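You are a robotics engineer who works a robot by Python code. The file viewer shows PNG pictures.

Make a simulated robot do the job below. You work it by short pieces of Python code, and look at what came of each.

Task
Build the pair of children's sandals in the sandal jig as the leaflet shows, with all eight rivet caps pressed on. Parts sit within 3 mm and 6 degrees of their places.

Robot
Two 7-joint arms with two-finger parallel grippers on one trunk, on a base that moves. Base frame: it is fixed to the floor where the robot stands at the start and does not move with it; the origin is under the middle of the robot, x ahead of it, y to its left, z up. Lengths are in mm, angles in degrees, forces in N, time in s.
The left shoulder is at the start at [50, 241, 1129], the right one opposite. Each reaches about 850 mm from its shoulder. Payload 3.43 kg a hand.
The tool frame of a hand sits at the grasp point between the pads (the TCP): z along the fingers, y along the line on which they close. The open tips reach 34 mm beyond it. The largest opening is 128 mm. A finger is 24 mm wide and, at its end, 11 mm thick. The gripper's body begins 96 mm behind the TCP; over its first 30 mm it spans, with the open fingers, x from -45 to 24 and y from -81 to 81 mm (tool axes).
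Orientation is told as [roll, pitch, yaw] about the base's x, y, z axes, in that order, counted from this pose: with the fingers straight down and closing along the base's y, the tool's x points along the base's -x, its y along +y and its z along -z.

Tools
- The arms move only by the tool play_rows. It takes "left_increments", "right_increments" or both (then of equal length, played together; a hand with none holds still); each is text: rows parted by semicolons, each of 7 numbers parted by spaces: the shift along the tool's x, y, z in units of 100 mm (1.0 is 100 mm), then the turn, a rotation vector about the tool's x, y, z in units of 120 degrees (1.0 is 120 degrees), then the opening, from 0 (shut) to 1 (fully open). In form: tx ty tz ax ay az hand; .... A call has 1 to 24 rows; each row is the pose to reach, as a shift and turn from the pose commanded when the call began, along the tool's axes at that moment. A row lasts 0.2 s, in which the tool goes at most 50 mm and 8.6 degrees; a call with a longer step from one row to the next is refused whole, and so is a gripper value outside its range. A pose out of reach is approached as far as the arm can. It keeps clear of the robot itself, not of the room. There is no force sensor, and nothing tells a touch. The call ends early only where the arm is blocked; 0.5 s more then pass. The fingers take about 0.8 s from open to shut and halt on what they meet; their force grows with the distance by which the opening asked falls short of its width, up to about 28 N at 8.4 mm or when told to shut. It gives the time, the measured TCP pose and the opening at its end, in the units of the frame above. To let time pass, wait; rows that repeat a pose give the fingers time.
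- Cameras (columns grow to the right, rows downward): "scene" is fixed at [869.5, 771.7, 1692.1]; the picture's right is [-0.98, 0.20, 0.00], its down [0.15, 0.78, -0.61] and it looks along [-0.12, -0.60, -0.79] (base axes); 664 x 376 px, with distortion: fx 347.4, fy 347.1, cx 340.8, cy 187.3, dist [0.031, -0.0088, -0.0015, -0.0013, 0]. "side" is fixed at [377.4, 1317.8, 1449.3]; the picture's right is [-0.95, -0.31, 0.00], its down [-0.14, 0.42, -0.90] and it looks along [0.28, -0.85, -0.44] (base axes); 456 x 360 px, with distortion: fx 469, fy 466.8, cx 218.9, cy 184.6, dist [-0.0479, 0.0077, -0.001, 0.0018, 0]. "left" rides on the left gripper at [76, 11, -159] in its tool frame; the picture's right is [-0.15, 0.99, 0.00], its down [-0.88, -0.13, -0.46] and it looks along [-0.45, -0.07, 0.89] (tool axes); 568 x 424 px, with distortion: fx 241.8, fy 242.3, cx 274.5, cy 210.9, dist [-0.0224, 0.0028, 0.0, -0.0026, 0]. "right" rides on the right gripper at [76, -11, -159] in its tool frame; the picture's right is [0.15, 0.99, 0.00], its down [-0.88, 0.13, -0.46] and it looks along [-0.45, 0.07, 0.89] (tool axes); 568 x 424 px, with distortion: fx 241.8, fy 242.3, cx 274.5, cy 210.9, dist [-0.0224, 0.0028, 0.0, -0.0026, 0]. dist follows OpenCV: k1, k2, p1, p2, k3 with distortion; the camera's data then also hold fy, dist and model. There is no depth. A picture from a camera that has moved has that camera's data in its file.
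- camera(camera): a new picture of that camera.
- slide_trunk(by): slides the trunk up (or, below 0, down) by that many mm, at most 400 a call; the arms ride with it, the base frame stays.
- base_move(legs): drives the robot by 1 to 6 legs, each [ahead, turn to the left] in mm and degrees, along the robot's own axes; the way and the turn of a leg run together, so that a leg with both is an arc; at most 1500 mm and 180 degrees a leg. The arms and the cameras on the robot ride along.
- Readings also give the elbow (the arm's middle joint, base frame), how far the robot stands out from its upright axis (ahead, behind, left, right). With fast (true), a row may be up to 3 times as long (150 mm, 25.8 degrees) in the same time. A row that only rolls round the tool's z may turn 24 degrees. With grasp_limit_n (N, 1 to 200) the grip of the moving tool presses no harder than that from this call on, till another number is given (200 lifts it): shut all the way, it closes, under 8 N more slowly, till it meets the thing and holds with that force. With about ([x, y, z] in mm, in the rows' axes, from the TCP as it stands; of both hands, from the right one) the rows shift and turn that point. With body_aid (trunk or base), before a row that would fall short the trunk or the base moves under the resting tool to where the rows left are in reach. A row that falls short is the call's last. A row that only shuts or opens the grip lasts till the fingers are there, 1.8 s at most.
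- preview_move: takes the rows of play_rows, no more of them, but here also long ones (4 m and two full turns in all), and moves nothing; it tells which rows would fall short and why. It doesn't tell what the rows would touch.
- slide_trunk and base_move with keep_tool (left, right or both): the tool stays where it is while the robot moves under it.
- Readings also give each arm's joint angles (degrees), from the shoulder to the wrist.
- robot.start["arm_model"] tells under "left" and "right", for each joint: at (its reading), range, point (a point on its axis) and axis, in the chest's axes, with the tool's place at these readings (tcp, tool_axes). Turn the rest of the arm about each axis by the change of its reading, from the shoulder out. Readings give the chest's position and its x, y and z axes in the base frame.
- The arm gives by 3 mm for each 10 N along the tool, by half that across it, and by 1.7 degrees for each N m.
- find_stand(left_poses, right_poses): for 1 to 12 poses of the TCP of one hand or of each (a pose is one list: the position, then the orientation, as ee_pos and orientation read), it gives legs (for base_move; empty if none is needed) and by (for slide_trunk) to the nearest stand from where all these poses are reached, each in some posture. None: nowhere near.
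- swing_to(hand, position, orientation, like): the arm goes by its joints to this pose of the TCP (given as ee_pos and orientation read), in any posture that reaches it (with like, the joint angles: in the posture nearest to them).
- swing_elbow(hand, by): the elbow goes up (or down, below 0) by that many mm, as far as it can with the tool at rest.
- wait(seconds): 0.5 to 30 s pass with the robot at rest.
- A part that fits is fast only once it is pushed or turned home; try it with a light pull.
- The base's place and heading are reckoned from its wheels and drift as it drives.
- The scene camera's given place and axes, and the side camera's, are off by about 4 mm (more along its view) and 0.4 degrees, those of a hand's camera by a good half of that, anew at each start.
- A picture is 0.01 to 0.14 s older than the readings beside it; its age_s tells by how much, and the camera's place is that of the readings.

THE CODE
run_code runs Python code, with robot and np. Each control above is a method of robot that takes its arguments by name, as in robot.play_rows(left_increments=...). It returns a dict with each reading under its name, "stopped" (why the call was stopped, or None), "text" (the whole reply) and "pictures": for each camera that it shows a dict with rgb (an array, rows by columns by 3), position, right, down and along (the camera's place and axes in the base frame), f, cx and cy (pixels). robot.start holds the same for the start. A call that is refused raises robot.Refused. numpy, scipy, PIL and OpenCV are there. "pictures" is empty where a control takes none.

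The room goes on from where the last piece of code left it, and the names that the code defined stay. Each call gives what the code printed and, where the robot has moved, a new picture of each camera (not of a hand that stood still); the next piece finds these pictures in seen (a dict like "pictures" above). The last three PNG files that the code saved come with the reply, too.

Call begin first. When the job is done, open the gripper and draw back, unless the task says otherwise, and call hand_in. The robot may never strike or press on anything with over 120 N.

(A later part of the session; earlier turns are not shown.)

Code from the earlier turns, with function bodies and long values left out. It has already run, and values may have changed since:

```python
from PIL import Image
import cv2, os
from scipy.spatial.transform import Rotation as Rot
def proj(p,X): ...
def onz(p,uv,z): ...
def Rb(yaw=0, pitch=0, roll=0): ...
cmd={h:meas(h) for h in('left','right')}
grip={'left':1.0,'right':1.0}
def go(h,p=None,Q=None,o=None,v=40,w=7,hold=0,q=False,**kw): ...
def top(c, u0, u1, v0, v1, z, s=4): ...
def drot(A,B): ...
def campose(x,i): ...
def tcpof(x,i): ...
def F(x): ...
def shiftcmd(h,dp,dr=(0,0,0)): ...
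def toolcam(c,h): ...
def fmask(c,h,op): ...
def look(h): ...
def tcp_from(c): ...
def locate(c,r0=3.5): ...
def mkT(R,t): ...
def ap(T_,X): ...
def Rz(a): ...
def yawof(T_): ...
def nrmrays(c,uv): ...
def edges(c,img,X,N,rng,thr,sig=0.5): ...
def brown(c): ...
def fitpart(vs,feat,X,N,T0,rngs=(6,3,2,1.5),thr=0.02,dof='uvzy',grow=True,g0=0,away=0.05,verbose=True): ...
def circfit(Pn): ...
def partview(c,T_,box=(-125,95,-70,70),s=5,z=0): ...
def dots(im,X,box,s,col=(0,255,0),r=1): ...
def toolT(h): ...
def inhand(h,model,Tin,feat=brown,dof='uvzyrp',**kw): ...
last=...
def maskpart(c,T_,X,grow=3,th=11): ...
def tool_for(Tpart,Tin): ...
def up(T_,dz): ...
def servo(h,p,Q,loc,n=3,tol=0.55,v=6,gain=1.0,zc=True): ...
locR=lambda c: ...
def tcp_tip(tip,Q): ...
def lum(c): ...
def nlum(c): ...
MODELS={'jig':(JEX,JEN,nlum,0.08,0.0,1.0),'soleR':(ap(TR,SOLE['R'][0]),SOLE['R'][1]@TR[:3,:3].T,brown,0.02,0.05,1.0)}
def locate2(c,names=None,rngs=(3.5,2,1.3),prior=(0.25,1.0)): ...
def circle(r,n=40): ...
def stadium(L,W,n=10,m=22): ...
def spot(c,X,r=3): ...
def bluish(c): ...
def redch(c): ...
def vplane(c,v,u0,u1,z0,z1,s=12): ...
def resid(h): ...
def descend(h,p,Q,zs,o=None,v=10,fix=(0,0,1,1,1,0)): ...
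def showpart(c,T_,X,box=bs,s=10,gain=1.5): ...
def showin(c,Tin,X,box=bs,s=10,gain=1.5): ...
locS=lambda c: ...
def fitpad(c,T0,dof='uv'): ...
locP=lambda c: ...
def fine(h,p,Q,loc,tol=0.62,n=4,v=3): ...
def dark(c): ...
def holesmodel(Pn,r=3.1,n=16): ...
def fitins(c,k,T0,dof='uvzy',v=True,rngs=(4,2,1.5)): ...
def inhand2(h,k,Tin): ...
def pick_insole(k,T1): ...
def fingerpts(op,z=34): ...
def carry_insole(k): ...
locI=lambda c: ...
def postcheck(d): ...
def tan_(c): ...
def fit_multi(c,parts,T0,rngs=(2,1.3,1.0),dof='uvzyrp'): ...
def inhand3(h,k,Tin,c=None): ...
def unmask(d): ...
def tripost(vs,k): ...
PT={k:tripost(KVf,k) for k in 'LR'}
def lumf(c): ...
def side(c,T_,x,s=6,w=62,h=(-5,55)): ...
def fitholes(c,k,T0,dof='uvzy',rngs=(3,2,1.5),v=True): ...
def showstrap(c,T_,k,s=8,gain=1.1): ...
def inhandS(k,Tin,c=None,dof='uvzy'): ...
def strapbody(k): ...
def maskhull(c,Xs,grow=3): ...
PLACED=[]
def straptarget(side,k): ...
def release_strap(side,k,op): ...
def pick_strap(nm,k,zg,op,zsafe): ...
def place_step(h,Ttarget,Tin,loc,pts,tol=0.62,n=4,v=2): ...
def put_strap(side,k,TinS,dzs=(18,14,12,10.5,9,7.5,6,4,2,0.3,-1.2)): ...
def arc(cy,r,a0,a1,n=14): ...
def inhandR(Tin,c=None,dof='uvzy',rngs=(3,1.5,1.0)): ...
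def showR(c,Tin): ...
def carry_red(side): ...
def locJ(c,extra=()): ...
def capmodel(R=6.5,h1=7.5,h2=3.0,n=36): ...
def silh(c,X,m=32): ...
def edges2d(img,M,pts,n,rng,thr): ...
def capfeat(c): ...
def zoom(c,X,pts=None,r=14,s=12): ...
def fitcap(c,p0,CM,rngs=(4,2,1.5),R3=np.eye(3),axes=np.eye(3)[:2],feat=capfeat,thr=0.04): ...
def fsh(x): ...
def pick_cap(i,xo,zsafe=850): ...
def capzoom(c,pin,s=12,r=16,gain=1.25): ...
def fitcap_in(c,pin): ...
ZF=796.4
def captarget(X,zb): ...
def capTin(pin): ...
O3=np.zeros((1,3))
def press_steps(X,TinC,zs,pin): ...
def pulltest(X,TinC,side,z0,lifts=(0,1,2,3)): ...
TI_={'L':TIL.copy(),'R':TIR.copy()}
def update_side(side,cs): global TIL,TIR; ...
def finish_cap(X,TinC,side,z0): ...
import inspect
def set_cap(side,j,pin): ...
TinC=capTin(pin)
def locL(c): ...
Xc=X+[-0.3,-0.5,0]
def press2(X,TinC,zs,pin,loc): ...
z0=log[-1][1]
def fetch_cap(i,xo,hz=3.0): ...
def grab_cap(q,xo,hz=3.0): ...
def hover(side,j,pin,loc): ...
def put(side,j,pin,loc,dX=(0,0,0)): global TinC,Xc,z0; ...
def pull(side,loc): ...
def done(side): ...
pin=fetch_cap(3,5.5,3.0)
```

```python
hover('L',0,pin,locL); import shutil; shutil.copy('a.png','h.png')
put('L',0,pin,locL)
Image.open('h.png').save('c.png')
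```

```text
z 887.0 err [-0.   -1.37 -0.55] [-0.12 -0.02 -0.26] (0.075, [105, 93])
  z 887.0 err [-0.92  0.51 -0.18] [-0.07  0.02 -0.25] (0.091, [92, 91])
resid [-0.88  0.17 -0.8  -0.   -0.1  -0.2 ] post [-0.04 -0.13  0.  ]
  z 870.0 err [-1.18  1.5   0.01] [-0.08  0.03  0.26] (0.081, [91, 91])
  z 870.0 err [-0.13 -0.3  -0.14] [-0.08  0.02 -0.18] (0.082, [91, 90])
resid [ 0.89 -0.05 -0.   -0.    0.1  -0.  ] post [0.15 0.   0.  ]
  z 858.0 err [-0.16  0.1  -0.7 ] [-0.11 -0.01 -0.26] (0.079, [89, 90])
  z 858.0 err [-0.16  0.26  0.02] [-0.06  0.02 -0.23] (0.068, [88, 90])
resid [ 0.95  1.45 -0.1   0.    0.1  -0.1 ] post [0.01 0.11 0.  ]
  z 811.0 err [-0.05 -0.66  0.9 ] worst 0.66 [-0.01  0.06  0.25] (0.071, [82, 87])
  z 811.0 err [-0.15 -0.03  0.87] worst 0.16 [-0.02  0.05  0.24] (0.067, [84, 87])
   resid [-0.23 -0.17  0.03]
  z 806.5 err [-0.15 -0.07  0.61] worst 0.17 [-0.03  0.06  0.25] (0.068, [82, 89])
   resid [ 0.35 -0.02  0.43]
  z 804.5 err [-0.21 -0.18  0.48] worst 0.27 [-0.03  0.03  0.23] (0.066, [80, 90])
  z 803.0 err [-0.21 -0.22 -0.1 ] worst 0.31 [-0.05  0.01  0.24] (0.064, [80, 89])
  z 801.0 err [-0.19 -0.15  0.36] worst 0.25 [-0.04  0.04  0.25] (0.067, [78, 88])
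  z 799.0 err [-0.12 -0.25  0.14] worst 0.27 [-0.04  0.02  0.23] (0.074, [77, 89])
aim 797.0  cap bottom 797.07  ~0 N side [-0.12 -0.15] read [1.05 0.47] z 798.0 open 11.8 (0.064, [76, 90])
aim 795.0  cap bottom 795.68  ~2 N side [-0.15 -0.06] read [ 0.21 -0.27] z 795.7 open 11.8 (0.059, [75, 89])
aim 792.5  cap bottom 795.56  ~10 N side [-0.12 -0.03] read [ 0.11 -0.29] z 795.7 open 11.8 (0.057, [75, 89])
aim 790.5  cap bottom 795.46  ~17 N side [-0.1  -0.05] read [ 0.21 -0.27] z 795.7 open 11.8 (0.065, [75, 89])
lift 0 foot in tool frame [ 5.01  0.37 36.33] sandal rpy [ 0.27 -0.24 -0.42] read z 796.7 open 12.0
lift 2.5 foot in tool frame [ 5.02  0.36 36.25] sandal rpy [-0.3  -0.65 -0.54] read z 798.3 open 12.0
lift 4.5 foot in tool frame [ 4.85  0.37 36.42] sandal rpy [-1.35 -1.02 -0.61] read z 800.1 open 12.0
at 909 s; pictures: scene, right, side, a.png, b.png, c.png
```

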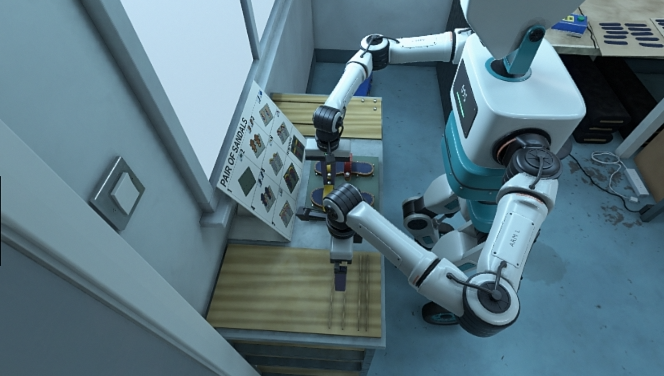

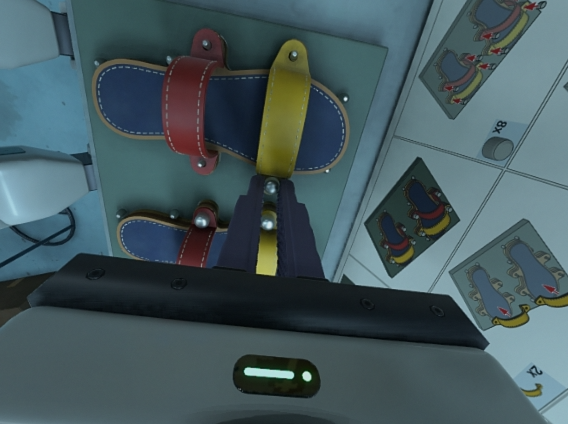

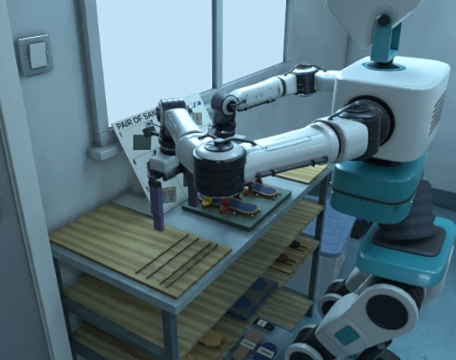

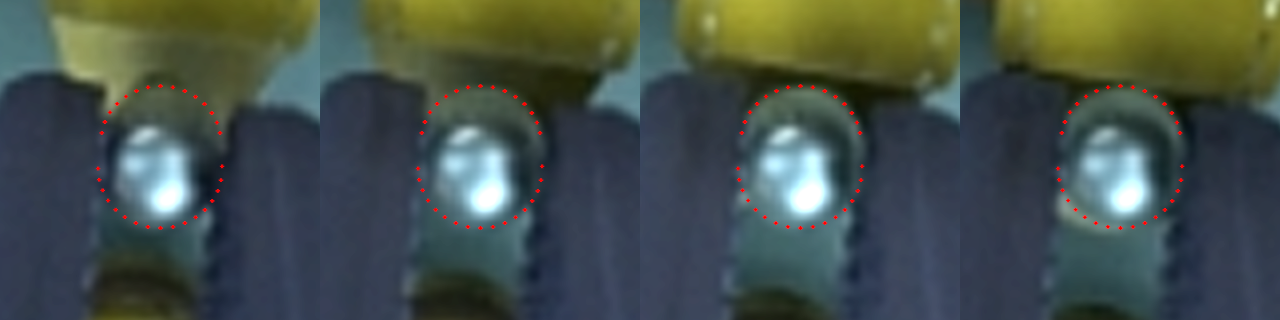

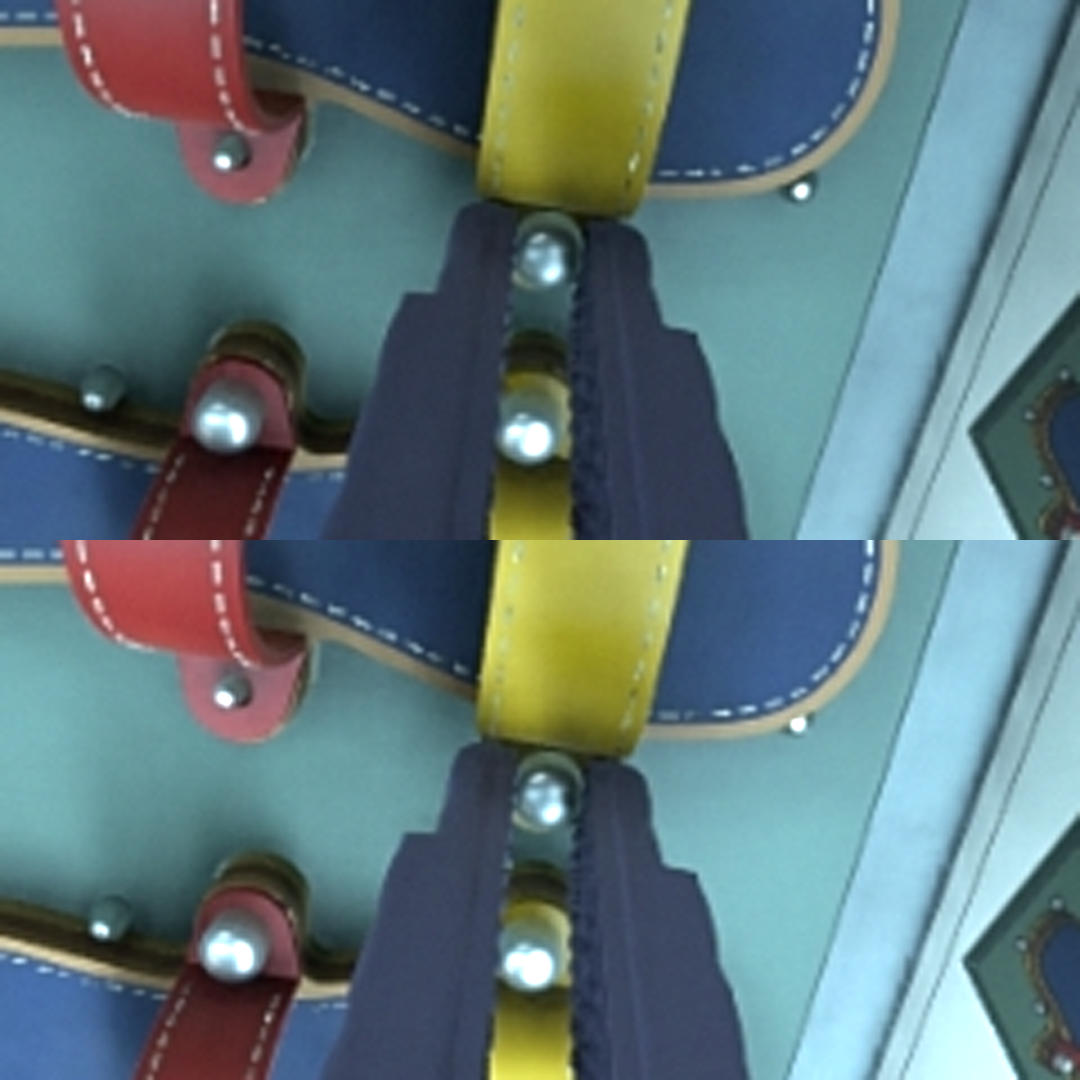

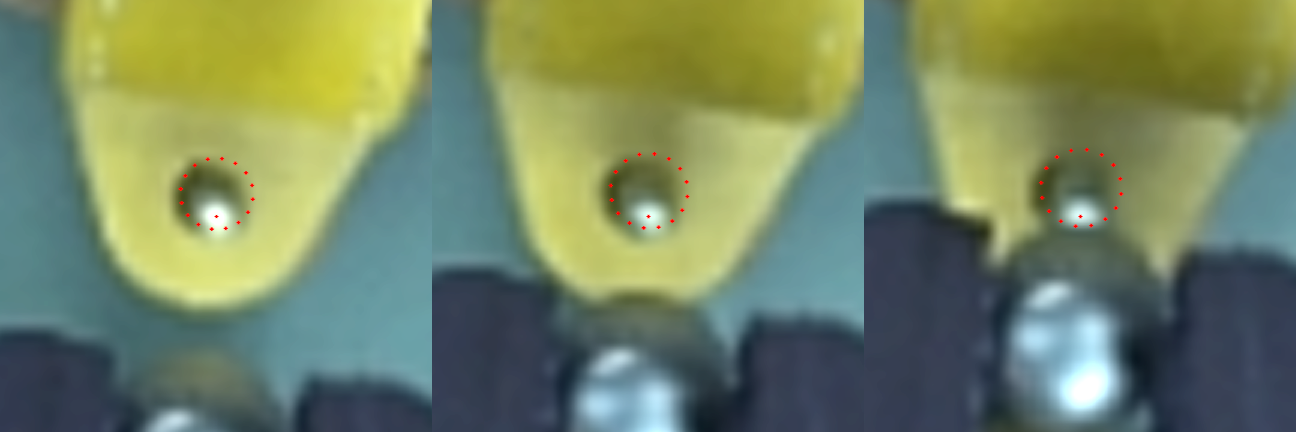

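```python
done('L')
pin=fetch_cap(5,5.8,3.0)
```

```text
fit t [  6.28  76.26 793.61] rpy [0.   0.   0.06] grow 0.00 med 0.08 p90 0.19 n [93]
L moved [ 0.02 -0.06  0.  ] -0.05 from jig place [-0.34 -0.93] 0.67
L [ 35.61  27.37 803.2 ] [ 1.69 -1.24  0.  ]
L [ 36.52 123.07 803.2 ] [0.06 0.1  0.  ]
L [-24.09  35.78 803.2 ] [-0.28 -0.06  0.  ]
L [-23.47 119.58 803.2 ] [-0.15  0.18  0.  ]
R [ 36.87 -10.07 803.2 ] [ 1.16 -1.52  0.  ]
R [  35.6  -105.71  803.2 ] [ 0.85 -2.67  0.  ]
R [-23.02 -17.2  803.2 ] [ 1.26 -1.19  0.  ]
R [ -24.11 -101.13  803.2 ] [-0.36 -5.11  0.  ]
reading offset [ 1.92 -0.58  1.52 -0.12  0.18  0.5 ]
cap [ -70.1  -435.58  768.3 ] (0.2, 24, 0.12)
cap [ -70.34 -435.95  768.3 ] (0.11, 24, -0.07)
open 11.9 11.9 z read 0.7
right pos [ -69.69 -185.97  823.1 ] err [ 0.65 -0.97  0.1 ] rpy [  0.    0.3 -89.6] angerr [0.3 0.  0.4] open 11.9 t 933.3
cap in hand [ 6.26  0.5  37.27] grow px -0.20 n 22 open 11.9
at 933 s; pictures: scene, right, side, c.png, a.png, b.png
```

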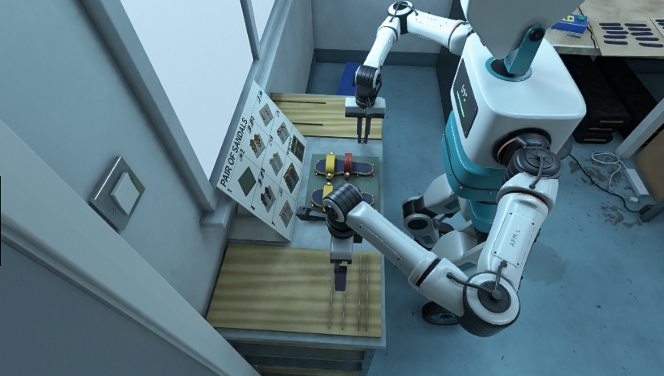

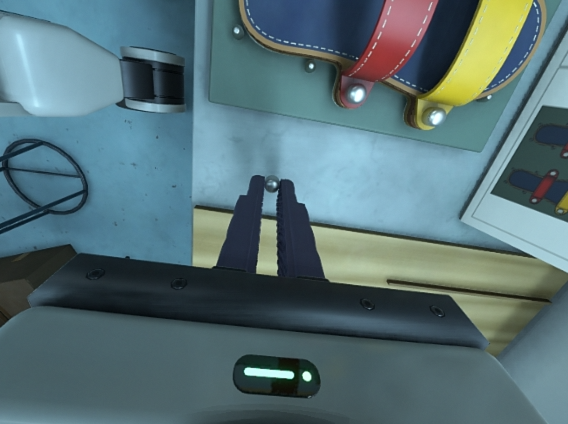

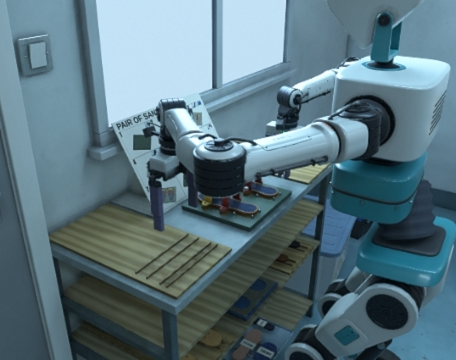

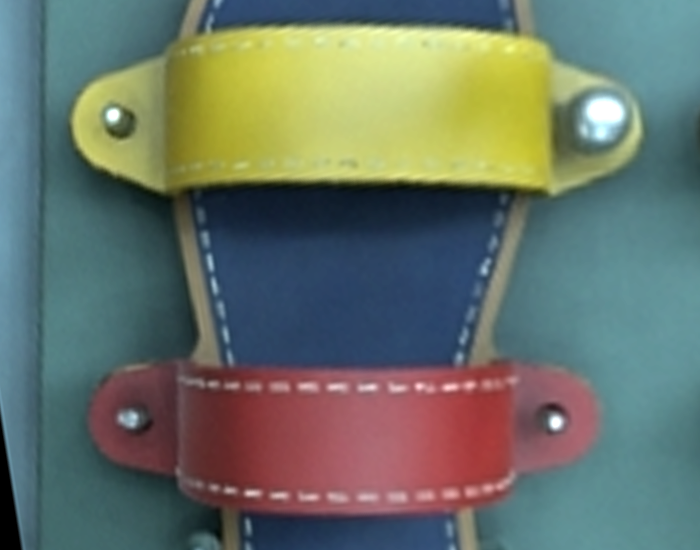

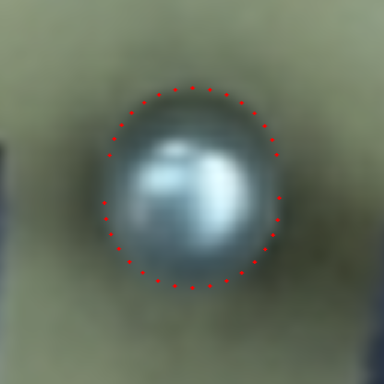

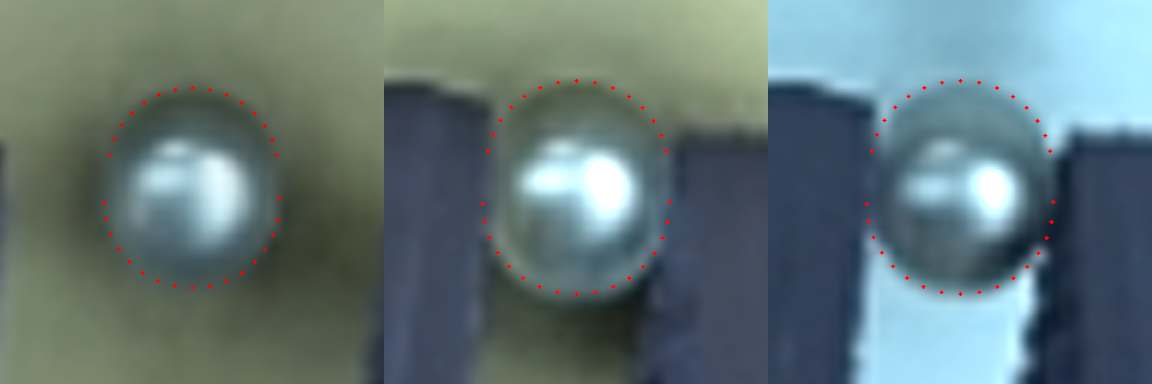

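```python
hover('L',2,pin,locL); shutil.copy('a.png','h.png')
put('L',2,pin,locL)
Image.open('h.png').save('c.png')
```

```text
z 887.0 err [-1.65  0.51  0.15] [-0.01  0.05  0.33] (0.082, [109, 92])
  z 887.0 err [0.21 0.74 0.14] [-0.03  0.05 -0.18] (0.078, [112, 91])
resid [ 1.04  0.59 -0.2   0.1   0.4  -0.2 ] post [-0.5  -0.13  0.  ]
  z 870.0 err [-0.29 -0.13 -1.61] [-0.08  0.09 -0.17] (0.068, [112, 93])
resid [ 0.4   0.87 -1.8   0.1   0.4  -0.2 ] post [ 0.   -0.12  0.  ]
  z 858.0 err [-1.23  0.53 -1.08] [-0.08  0.05 -0.15] (0.068, [108, 91])
  z 858.0 err [ 0.31 -0.08 -0.22] [-0.04  0.   -0.11] (0.069, [106, 91])
resid [ 1.96 -0.96  0.6   0.1   0.4  -0.1 ] post [-0.05 -0.01  0.  ]
  z 811.0 err [ 0.74  0.2  -0.04] worst 0.76 [-0.04  0.02 -0.13] (0.074, [104, 92])
  z 811.0 err [ 0.65  0.16 -0.08] worst 0.67 [-0.04  0.02 -0.12] (0.085, [104, 92])
  z 811.0 err [-0.38  0.19 -0.  ] worst 0.42 [-0.04  0.02 -0.12] (0.079, [105, 90])
   resid [ 1.33  0.05 -0.27]
  z 806.5 err [-0.24 -0.81  0.12] worst 0.85 [-0.04 -0.   -0.11] (0.084, [106, 91])
  z 806.5 err [-0.26 -0.04  0.09] worst 0.27 [-0.05 -0.   -0.14] (0.082, [104, 91])
   resid [ 0.61 -0.35  1.23]
  z 804.5 err [-0.25 -0.09  0.02] worst 0.27 [-0.06 -0.   -0.12] (0.081, [105, 91])
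  z 803.0 err [-0.16 -0.07  0.35] worst 0.17 [-0.04 -0.02 -0.1 ] (0.086, [108, 91])
  z 801.0 err [-0.12 -0.94  0.32] worst 0.95 [-0.04 -0.02 -0.11] (0.079, [106, 91])
  z 801.0 err [ 0.67 -0.16  0.17] worst 0.69 [-0.05 -0.01 -0.12] (0.075, [104, 92])
  z 799.0 err [ 0.16 -0.01  0.17] worst 0.16 [-0.04 -0.02 -0.09] (0.076, [102, 92])
aim 797.0  cap bottom 796.96  ~-0 N side [0.14 0.02] read [0.69 0.5 ] z 796.6 open 11.9 (0.08, [104, 92])
aim 795.0  cap bottom 795.61  ~2 N side [0.17 0.  ] read [1.69 0.66] z 795.5 open 11.9 (0.076, [102, 92])
aim 792.5  cap bottom 795.47  ~10 N side [0.25 0.18] read [1.64 0.85] z 795.5 open 11.9 (0.076, [104, 92])
aim 790.5  cap bottom 795.48  ~17 N side [0.23 0.18] read [1.66 0.75] z 795.5 open 11.9 (0.075, [103, 91])
lift 0 foot in tool frame [ 5.29  0.97 36.1 ] sandal rpy [ 0.38 -0.37  0.49] read z 795.6 open 12.1
lift 2.5 foot in tool frame [ 5.29  0.97 36.14] sandal rpy [-0.14 -0.04  0.41] read z 797.8 open 12.1
lift 4.5 foot in tool frame [ 5.16  0.88 36.32] sandal rpy [-0.75  0.08 -0.01] read z 799.5 open 12.1
at 958 s; pictures: scene, right, side, a.png, b.png, c.png
```

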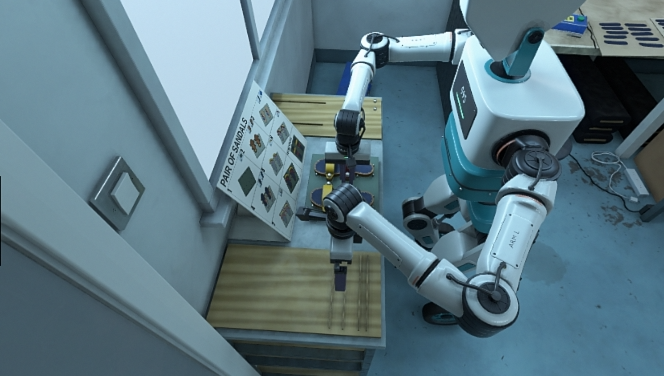

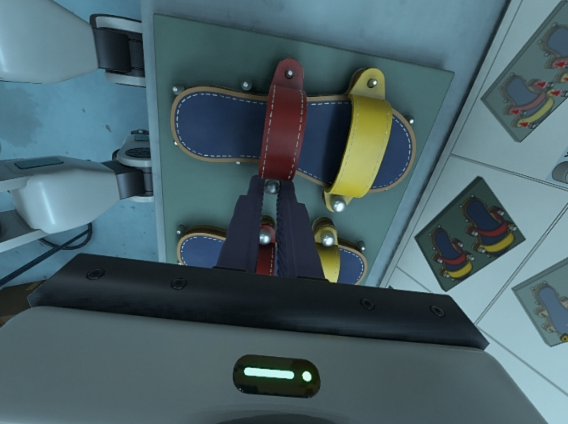

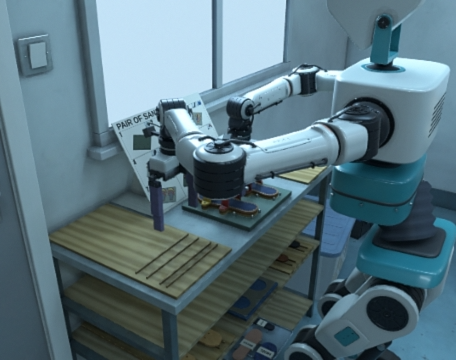

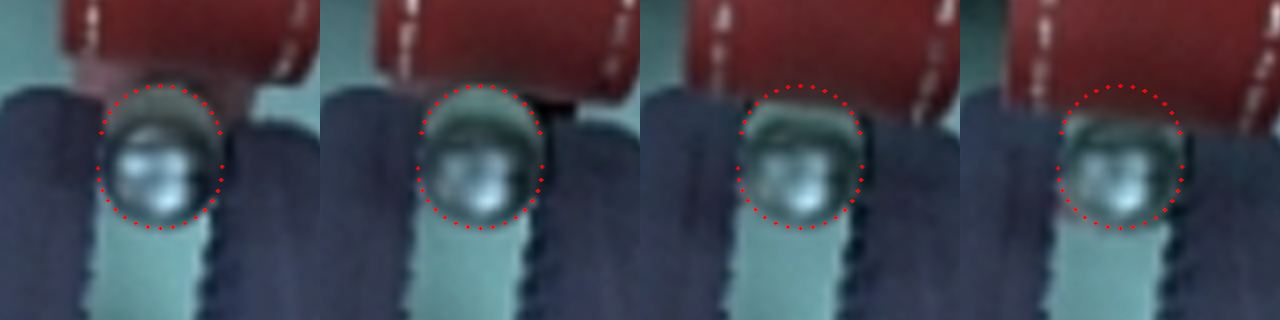

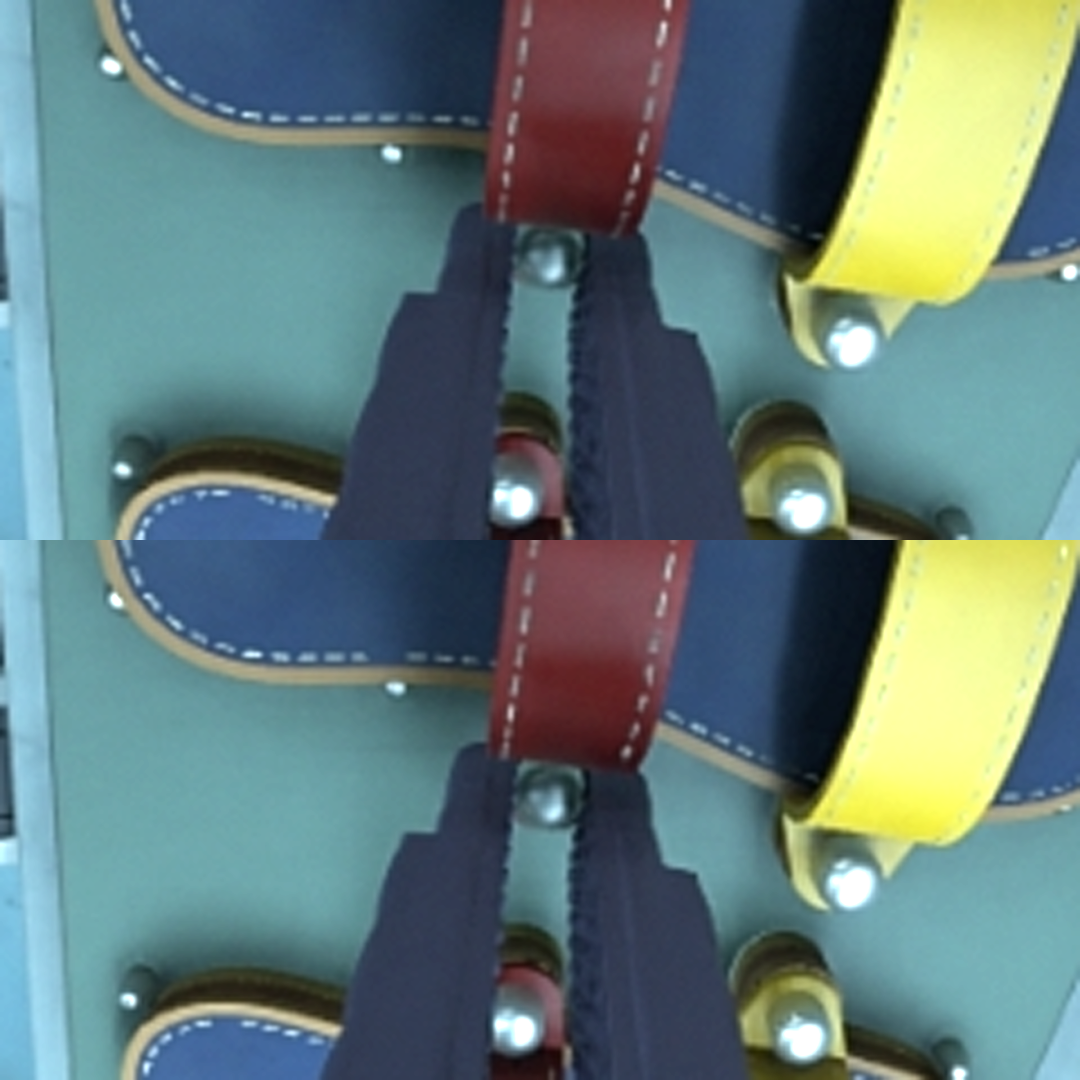

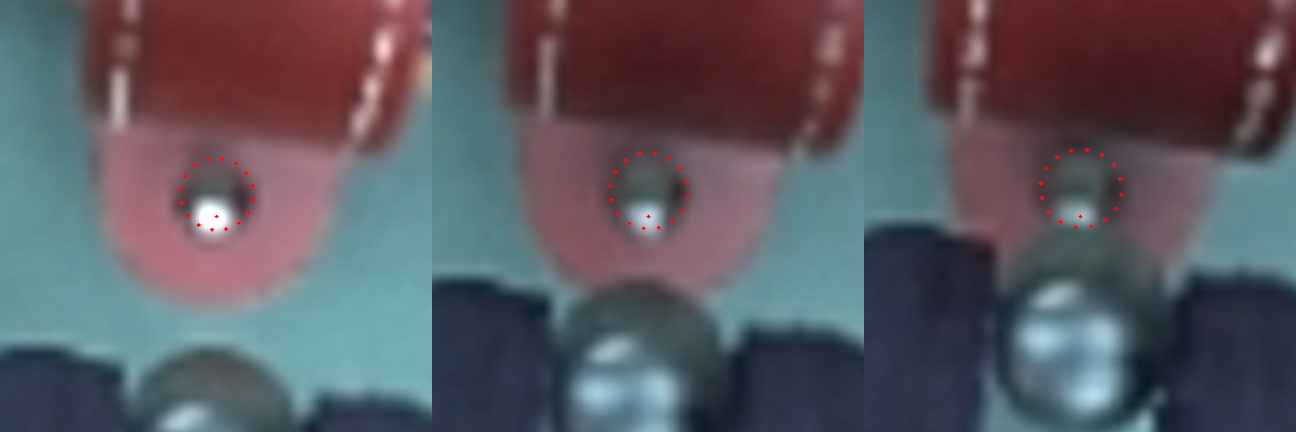

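```python
done('L')
print(cmd['left'],grip)
go('left',[-30,430,930])
pin=fetch_cap(6,-5.8,3.0)
```

```text
fit t [  6.28  76.22 793.61] rpy [ 0.    0.   -0.01] grow 0.00 med 0.10 p90 0.27 n [93]
L moved [-0.   -0.05  0.  ] -0.07 from jig place [-0.34 -0.97] 0.60
L [ 35.55  27.28 803.2 ] [ 1.26 -1.31  0.  ]
L [ 36.58 122.99 803.2 ] [-0.47  0.02  0.  ]
L [-24.14  35.77 803.2 ] [ 1.56 -1.23  0.  ]
L [-23.42 119.57 803.2 ] [-0.3  -0.18  0.  ]
R [ 36.87 -10.07 803.2 ] [ 1.54 -1.14  0.  ]
R [  35.6  -105.71  803.2 ] [ 2.45 -2.42  0.  ]
R [-23.02 -17.2  803.2 ] [ 1.7  -0.94  0.  ]
R [ -24.11 -101.13  803.2 ] [-0.65 -5.03  0.  ]
(array([-20., 330., 900.]), array([[ 1., -0., -0.],
       [-0., -1., -0.],
       [-0.,  0., -1.]])) {'left': 1, 'right': 0.625}
left pos [-30.08 429.53 932.4 ] err [-0.08 -0.47  2.4 ] rpy [   0.2    0.3 -179.8] angerr [-0.2 -0.3  0.2] open 128.0 t 966.2
reading offset [ 0.96  0.15  0.82 -0.1   0.36  0.14]
cap [-118.23 -387.16  768.3 ] (0.09, 27, 0.16)
open 12.0 12.0 z read 1.2
right pos [ -84.2  -185.85  823.8 ] err [ 0.8  -0.85  0.8 ] rpy [  0.    0.1 -90. ] angerr [ 0.1  0.  -0. ] open 12.0 t 981.5
cap in hand [-6.72  0.5  37.49] grow px -0.10 n 22 open 12.0
at 982 s; pictures: scene, right, left, side, c.png, a.png, b.png
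```

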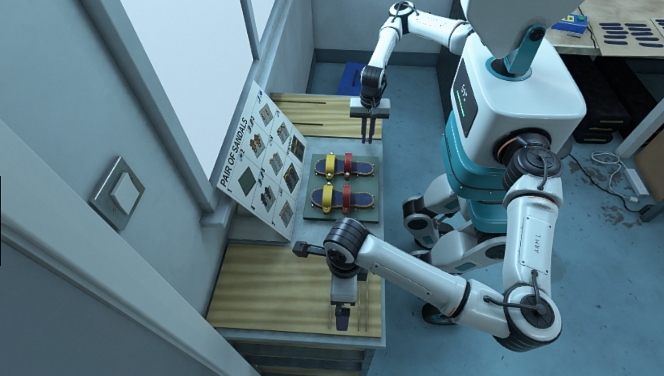

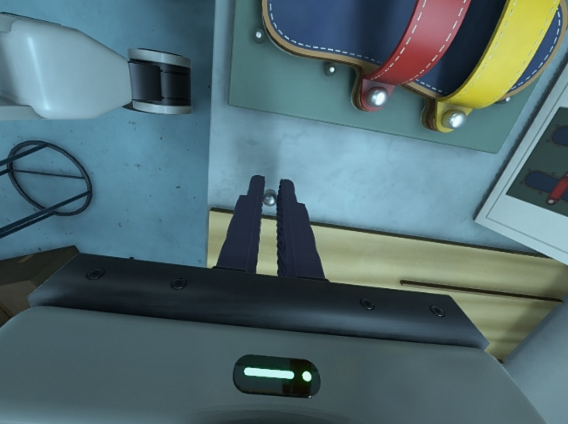

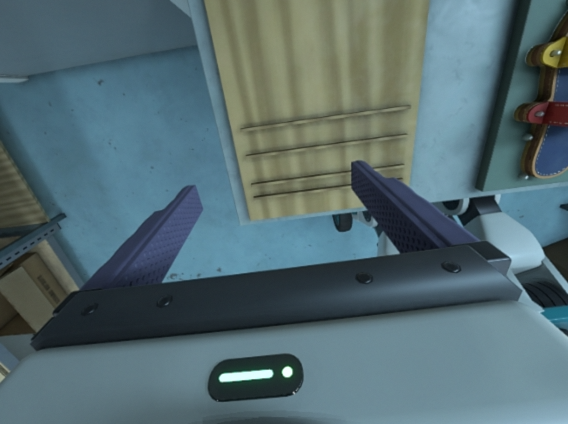

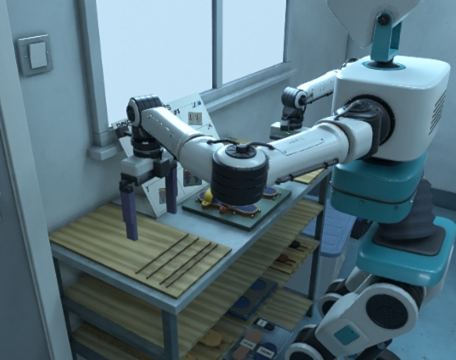

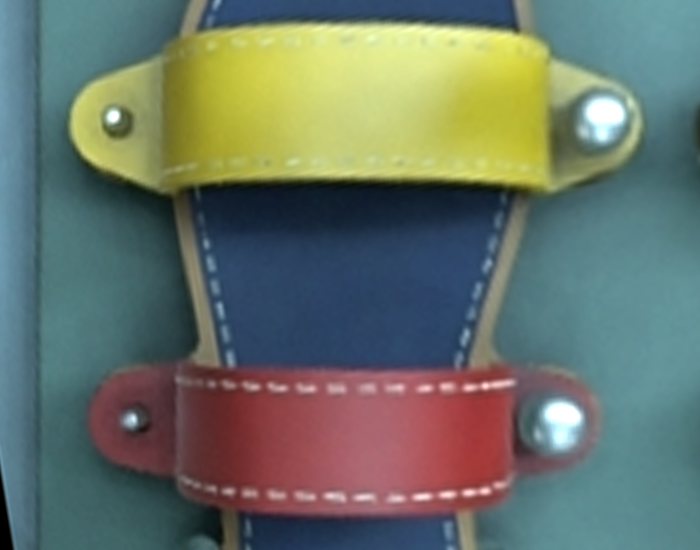

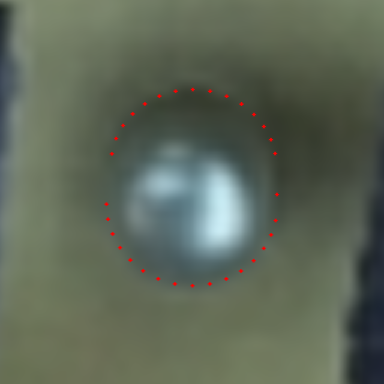

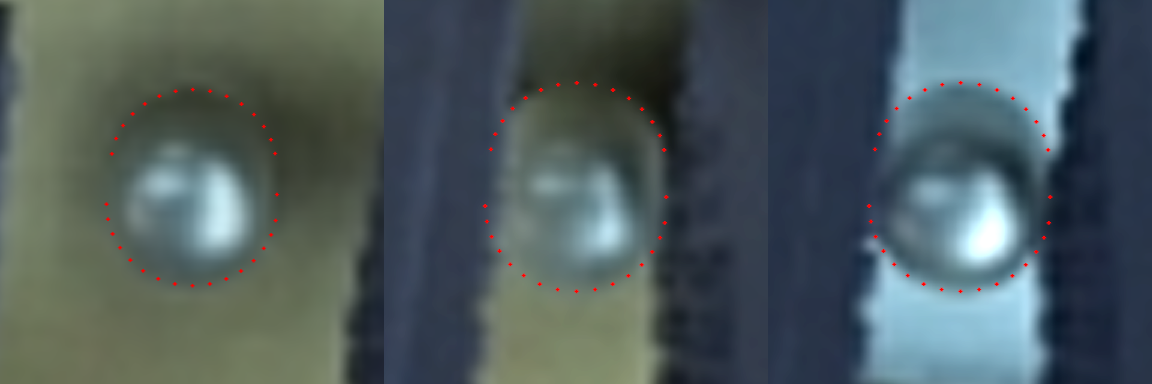

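```python
def hover_diag(side,j,pin):
    X=PT[side][j]; TinC=capTin(pin); out=-np.sign(pin[0])
    p,Q=tool_for(captarget(X,814),TinC); p0=cmd['right'][0]
    go('right',[p0[0],p0[1],898],v=12,q=True); go('right',[p[0],p[1]+out*3,898],v=15,hold=1,q=True); r=resid('right'); print('r',r); shiftcmd('right',r[:3]*0.7,r[3:]*[1,1,0])
    ims=[]; cs=[]
    for z,off in ((890,3),(878,3),(868,2.5)):
        go('right',[p[0],p[1]+out*off,z],Q,v=8,hold=1,q=True); c=look('right'); cs.append(c); print('z',z,'resid',resid('right'),'open',c['open'])
        for ms in (['jig'],['jig','insL']):
            d=locate2(maskhull(c,PLACED),ms); pt,Qt=tcp_from(d); dd=dict(d,M=np.full_like(d['M'],255))
            sp=[spot(dd,x) for x in PT['L'][[1,3]]]
            print('  ',ms,pt-cmd['right'][0],drot(Qt,Q),d['rms'],'posts',[None if s_ is None else (onz(d,s_,x[2])[0]-x)[:2] for s_,x in zip(sp,PT['L'][[1,3]])])
        a=np.linspace(0,2*np.pi,17)[:-1]; ring=np.c_[X[0]+3.2*np.cos(a),X[1]+3.2*np.sin(a),0*a+ZF]
        ims.append(np.clip(zoom(d,X,proj(d,np.vstack([ring,X])),18,12)*1.4,0,255).astype(np.uint8))
    Image.fromarray(np.hstack(ims)).save('a.png'); return cs
CS=hover_diag('L',1,pin)
```

```text
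r [ 1.05 -1.91  1.1   0.2  -0.4  -0.  ]
z 890 resid [ 0.03  0.41 -0.1   0.2   0.1   0.1 ] open 12.0
   ['jig'] [-1.05  0.   -0.01] [ 0.    0.01 -0.06] (0.037, [15]) posts [array([ 0.43, -1.71]), array([ 0.24, -0.89])]
   ['jig', 'insL'] [-1.28  1.9   0.64] [-0.1   0.09  0.26] (0.12, [15, 43]) posts [array([ 0.17, -0.2 ]), array([-0.18,  0.25])]
STOPPED None 
 t: 989.9
left_ee_pos: [800.6, 491.8, 932.2]
left_orientation: [-0.2, 0.3, 165.6]
left_opening: 128.0
left_joint angles: [87.0, 75.2, -80.5, 100.2, -89.8, 96.3, 24.5]
left_elbow: [556.2, 663.0, 1133.2]
right_ee_pos: [790.3, 188.9, 884.4]
right_orientation: [-0.2, 0.1, -104.6]
right_opening: 12.0
right_joint angles: [87.8, -17.6, -89.4, 46.2, -92.1, 89.4, -25.5]
right_elbow: [580.4, -27.1, 1124.7]
right hand out of reach, approached as far as the arm can: row 2 (row 2: the arm would meet the robot's body; short by 6.0 mm and 0.0 degrees)
right joints allow a turn about the tool's z of: [0.0, -140.0]
trunk travel left (down, up): [-307.0, 94.0]
robot x, y, heading: [283.6, 179.1, -13.8]
stands out: [555.0, 280.0, 596.0, 305.0]
chest position: [283.0, 179.4, 1135.8]
chest axes: [[0.9708, -0.2401, -0.0001], [0.2401, 0.9708, 0.0], [0.0001, 0.0, 1.0]]
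Traceback (most recent call last):
  File "code120", line 15, in <module>
    CS=hover_diag('L',1,pin)
  File "code120", line 7, in hover_diag
    go('right',[p[0],p[1]+out*off,z],Q,v=8,hold=1,q=True); c=look('right'); cs.append(c); print('z',z,'resid',resid('right'),'open',c['open'])
    ~~^^^^^^^^^^^^^^^^^^^^^^^^^^^^^^^^^^^^^^^^^^^^^^^^^^^
  File "code5", line 43, in go
    play(h,rows,**kw)
    ~~~~^^^^^^^^^^^^^
  File "code5", line 38, in play
    print('STOPPED',last['stopped'],'\n',last['text']); sync(h); raise RuntimeError('stopped')
                                                                 ^^^^^^^^^^^^^^^^^^^^^^^^^^^^^
RuntimeError: stopped
at 990 s; pictures: scene, right, side
```

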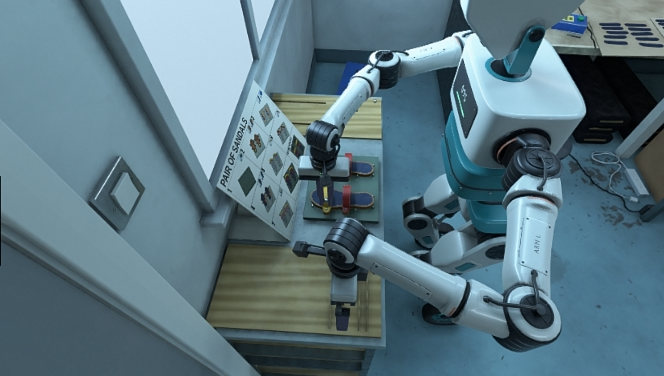

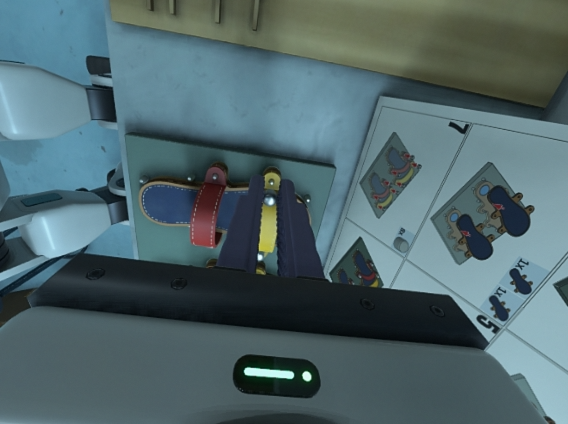

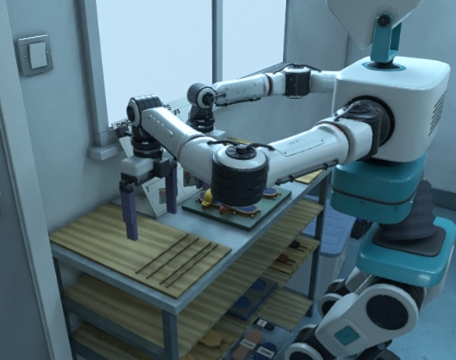

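```python
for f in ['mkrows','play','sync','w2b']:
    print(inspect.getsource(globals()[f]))
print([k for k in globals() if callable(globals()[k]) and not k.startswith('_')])
Q=Rb(-90)
def prev(h,pts,Q):
    p0,Q0=cmd[h]; rows=[]
    for p in pts:
        t=Q0.T@(np.array(p)-p0)/100; a=np.degrees(Rot.from_matrix(Q0.T@Q).as_rotvec())/120
        rows.append(' '.join('%.4f'%x for x in [*t,*a,grip[h]]))
    r=robot.preview_move(**{h+'_increments':';'.join(rows)}); print(r['text']); return r
prev('right',[[36,132,860],[36,130,826]],Q);
prev('right',[[-24,130,895],[-24,127,826]],Q);
```

```text
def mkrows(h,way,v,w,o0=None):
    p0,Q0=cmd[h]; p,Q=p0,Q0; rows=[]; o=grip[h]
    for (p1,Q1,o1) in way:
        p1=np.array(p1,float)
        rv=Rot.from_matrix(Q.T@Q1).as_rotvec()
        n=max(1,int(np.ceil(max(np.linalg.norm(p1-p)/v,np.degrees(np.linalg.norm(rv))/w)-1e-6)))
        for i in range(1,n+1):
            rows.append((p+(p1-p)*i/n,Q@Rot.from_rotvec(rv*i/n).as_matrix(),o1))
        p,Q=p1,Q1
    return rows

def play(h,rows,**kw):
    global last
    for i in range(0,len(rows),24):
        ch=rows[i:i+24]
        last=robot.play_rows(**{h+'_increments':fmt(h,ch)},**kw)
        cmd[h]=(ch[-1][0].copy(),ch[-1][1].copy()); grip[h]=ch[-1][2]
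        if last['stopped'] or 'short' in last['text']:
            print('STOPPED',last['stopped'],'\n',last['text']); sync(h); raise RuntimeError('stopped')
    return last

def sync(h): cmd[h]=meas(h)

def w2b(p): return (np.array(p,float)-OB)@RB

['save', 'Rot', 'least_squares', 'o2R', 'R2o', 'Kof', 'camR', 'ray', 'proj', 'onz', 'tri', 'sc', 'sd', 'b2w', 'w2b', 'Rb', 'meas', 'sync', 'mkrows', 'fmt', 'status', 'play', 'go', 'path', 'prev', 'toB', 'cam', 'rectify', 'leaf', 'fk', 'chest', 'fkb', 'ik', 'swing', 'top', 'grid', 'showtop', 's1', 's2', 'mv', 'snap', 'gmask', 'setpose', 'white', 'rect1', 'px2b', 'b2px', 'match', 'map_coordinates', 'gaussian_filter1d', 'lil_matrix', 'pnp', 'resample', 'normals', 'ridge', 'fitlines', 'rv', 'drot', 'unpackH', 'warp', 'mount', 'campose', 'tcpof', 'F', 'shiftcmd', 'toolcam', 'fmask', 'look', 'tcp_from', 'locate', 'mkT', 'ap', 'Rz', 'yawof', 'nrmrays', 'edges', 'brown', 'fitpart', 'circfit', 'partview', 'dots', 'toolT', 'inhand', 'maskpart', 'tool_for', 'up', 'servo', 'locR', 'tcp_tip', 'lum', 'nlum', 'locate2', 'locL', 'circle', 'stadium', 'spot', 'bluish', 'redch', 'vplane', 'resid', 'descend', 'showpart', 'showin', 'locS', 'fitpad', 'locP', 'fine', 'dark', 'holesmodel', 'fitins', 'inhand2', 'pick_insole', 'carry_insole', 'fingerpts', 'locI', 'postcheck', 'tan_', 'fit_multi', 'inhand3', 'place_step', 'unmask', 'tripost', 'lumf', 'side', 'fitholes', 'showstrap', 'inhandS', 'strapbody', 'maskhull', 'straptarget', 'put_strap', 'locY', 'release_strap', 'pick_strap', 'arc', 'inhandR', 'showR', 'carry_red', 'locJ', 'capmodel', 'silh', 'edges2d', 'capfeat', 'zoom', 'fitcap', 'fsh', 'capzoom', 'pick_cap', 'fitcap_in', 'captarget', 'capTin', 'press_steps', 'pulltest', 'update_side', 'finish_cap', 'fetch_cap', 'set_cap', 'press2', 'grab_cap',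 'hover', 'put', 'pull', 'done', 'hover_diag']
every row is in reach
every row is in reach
at 990 s; pictures: scene, side
```

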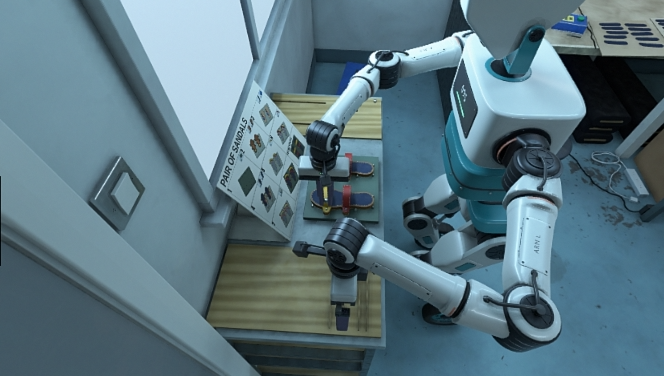

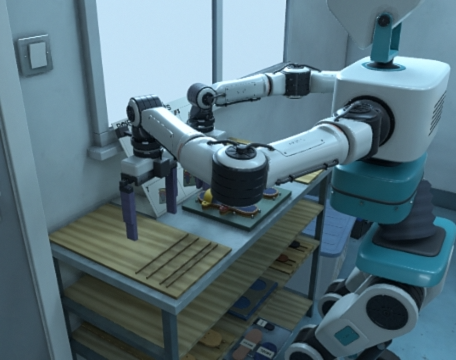

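```python
X=PT['L'][1]; TinC=capTin(pin); p,Q=tool_for(captarget(X,814),TinC); print(p,cmd['right'][0])
prev('right',[[p[0],p[1],z] for z in (884,878,870,860,850,845,840,835,830,826)],Q)
prev('right',[[p[0]+1.5,p[1]+1.5,z] for z in (884,878,870,860,850,845,840,835,830,826)],Q)
ims=[];CS=[]
for z in (884,876,866):
    go('right',[p[0],p[1],z],Q,v=8,hold=1,q=True); c=look('right'); CS.append(c); print('z',z,'resid',resid('right'),'open',c['open'],last.get('right_joint angles'))
    for ms in (['jig'],['jig','insL']):
        d=locate2(maskhull(c,PLACED),ms); pt,Qt=tcp_from(d); dd=dict(d,M=np.full_like(d['M'],255))
        sp=[spot(dd,x) for x in PT['L'][[1,3]]]
        print('  ',ms,pt-cmd['right'][0],drot(Qt,Q),d['rms'],'posts',[None if s_ is None else (onz(d,s_,x[2])[0]-x)[:2] for s_,x in zip(sp,PT['L'][[1,3]])])
    a=np.linspace(0,2*np.pi,17)[:-1]; ring=np.c_[X[0]+3.2*np.cos(a),X[1]+3.2*np.sin(a),0*a+ZF]
    ims.append(np.clip(zoom(d,X,proj(d,np.vstack([ring,X])),18,12)*1.4,0,255).astype(np.uint8))
Image.fromarray(np.hstack(ims)).save('a.png')
im=cv2.resize(c['rgb'],None,fx=4,fy=4,interpolation=cv2.INTER_CUBIC); cm=maskhull(c,PLACED)
for k in MODELS:
    for q_ in proj(d,MODELS[k][0]):
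        x,y=int(round(q_[0])),int(round(q_[1]))
        if 0<=x<568 and 0<=y<424 and cm['M'][y,x]>0: cv2.circle(im,(int((q_[0]+.5)*4),int((q_[1]+.5)*4)),1,(255,0,0),-1)
Image.fromarray(im[400:1150,350:1600]).save('b.png')
```

```text
[ 36.08 129.71 851.49] [ 36.74 134.22 884.4 ]
every row is in reach
right hand would fall short: row 10 (row 10: the arm would meet the robot's body; short by 6.0 mm and 0.0 degrees; the last pose is in reach with the trunk moved by -50.0 mm; with body_aid the robot looks for a place from which the rows are in reach)
z 884 resid [-0.66 -0.29  0.5  -0.3   0.1  -0.  ] open 12.0 [87.9, -16.9, -89.6, 47.3, -92.2, 89.7, -25.0]
   ['jig'] [-1.77  0.   -0.02] [0.   0.01 0.22] (0.042, [16]) posts [array([0.61, 0.13]), array([0.85, 0.47])]
   ['jig', 'insL'] [-2.43  0.63  0.98] [-0.1   0.1   0.49] (0.147, [16, 39]) posts [array([-0.1 ,  0.26]), array([-0.1 ,  0.27])]
z 876 resid [-2.22  0.13 -0.4  -0.4   0.1   0.1 ] open 12.0 [87.0, -16.9, -90.2, 47.4, -92.6, 89.0, -24.9]
   ['jig'] [-2.92 -0.   -0.04] [0.   0.02 0.35] (0.05, [16]) posts [array([ 0.41, -0.41]), array([ 0.41, -0.06])]
   ['jig', 'insL'] [-3.29  1.02  0.78] [-0.12  0.1   0.58] (0.17, [16, 43]) posts [array([0.  , 0.16]), array([-0.2 ,  0.22])]
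z 866 resid [-1.8  -0.28 -0.4  -0.3   0.2   0.1 ] open 12.0 [86.1, -16.8, -90.8, 47.4, -93.0, 88.1, -25.0]
   ['jig'] [-2.46 -0.   -0.03] [0.   0.01 0.43] (0.046, [15]) posts [array([0.5 , 0.69]), array([0.5 , 0.99])]
   ['jig', 'insL'] [-2.82  0.17  0.84] [-0.12  0.1   0.64] (0.111, [15, 42]) posts [array([0.12, 0.4 ]), array([-0.12,  0.41])]
at 992 s; pictures: scene, right, side, a.png, b.png
```

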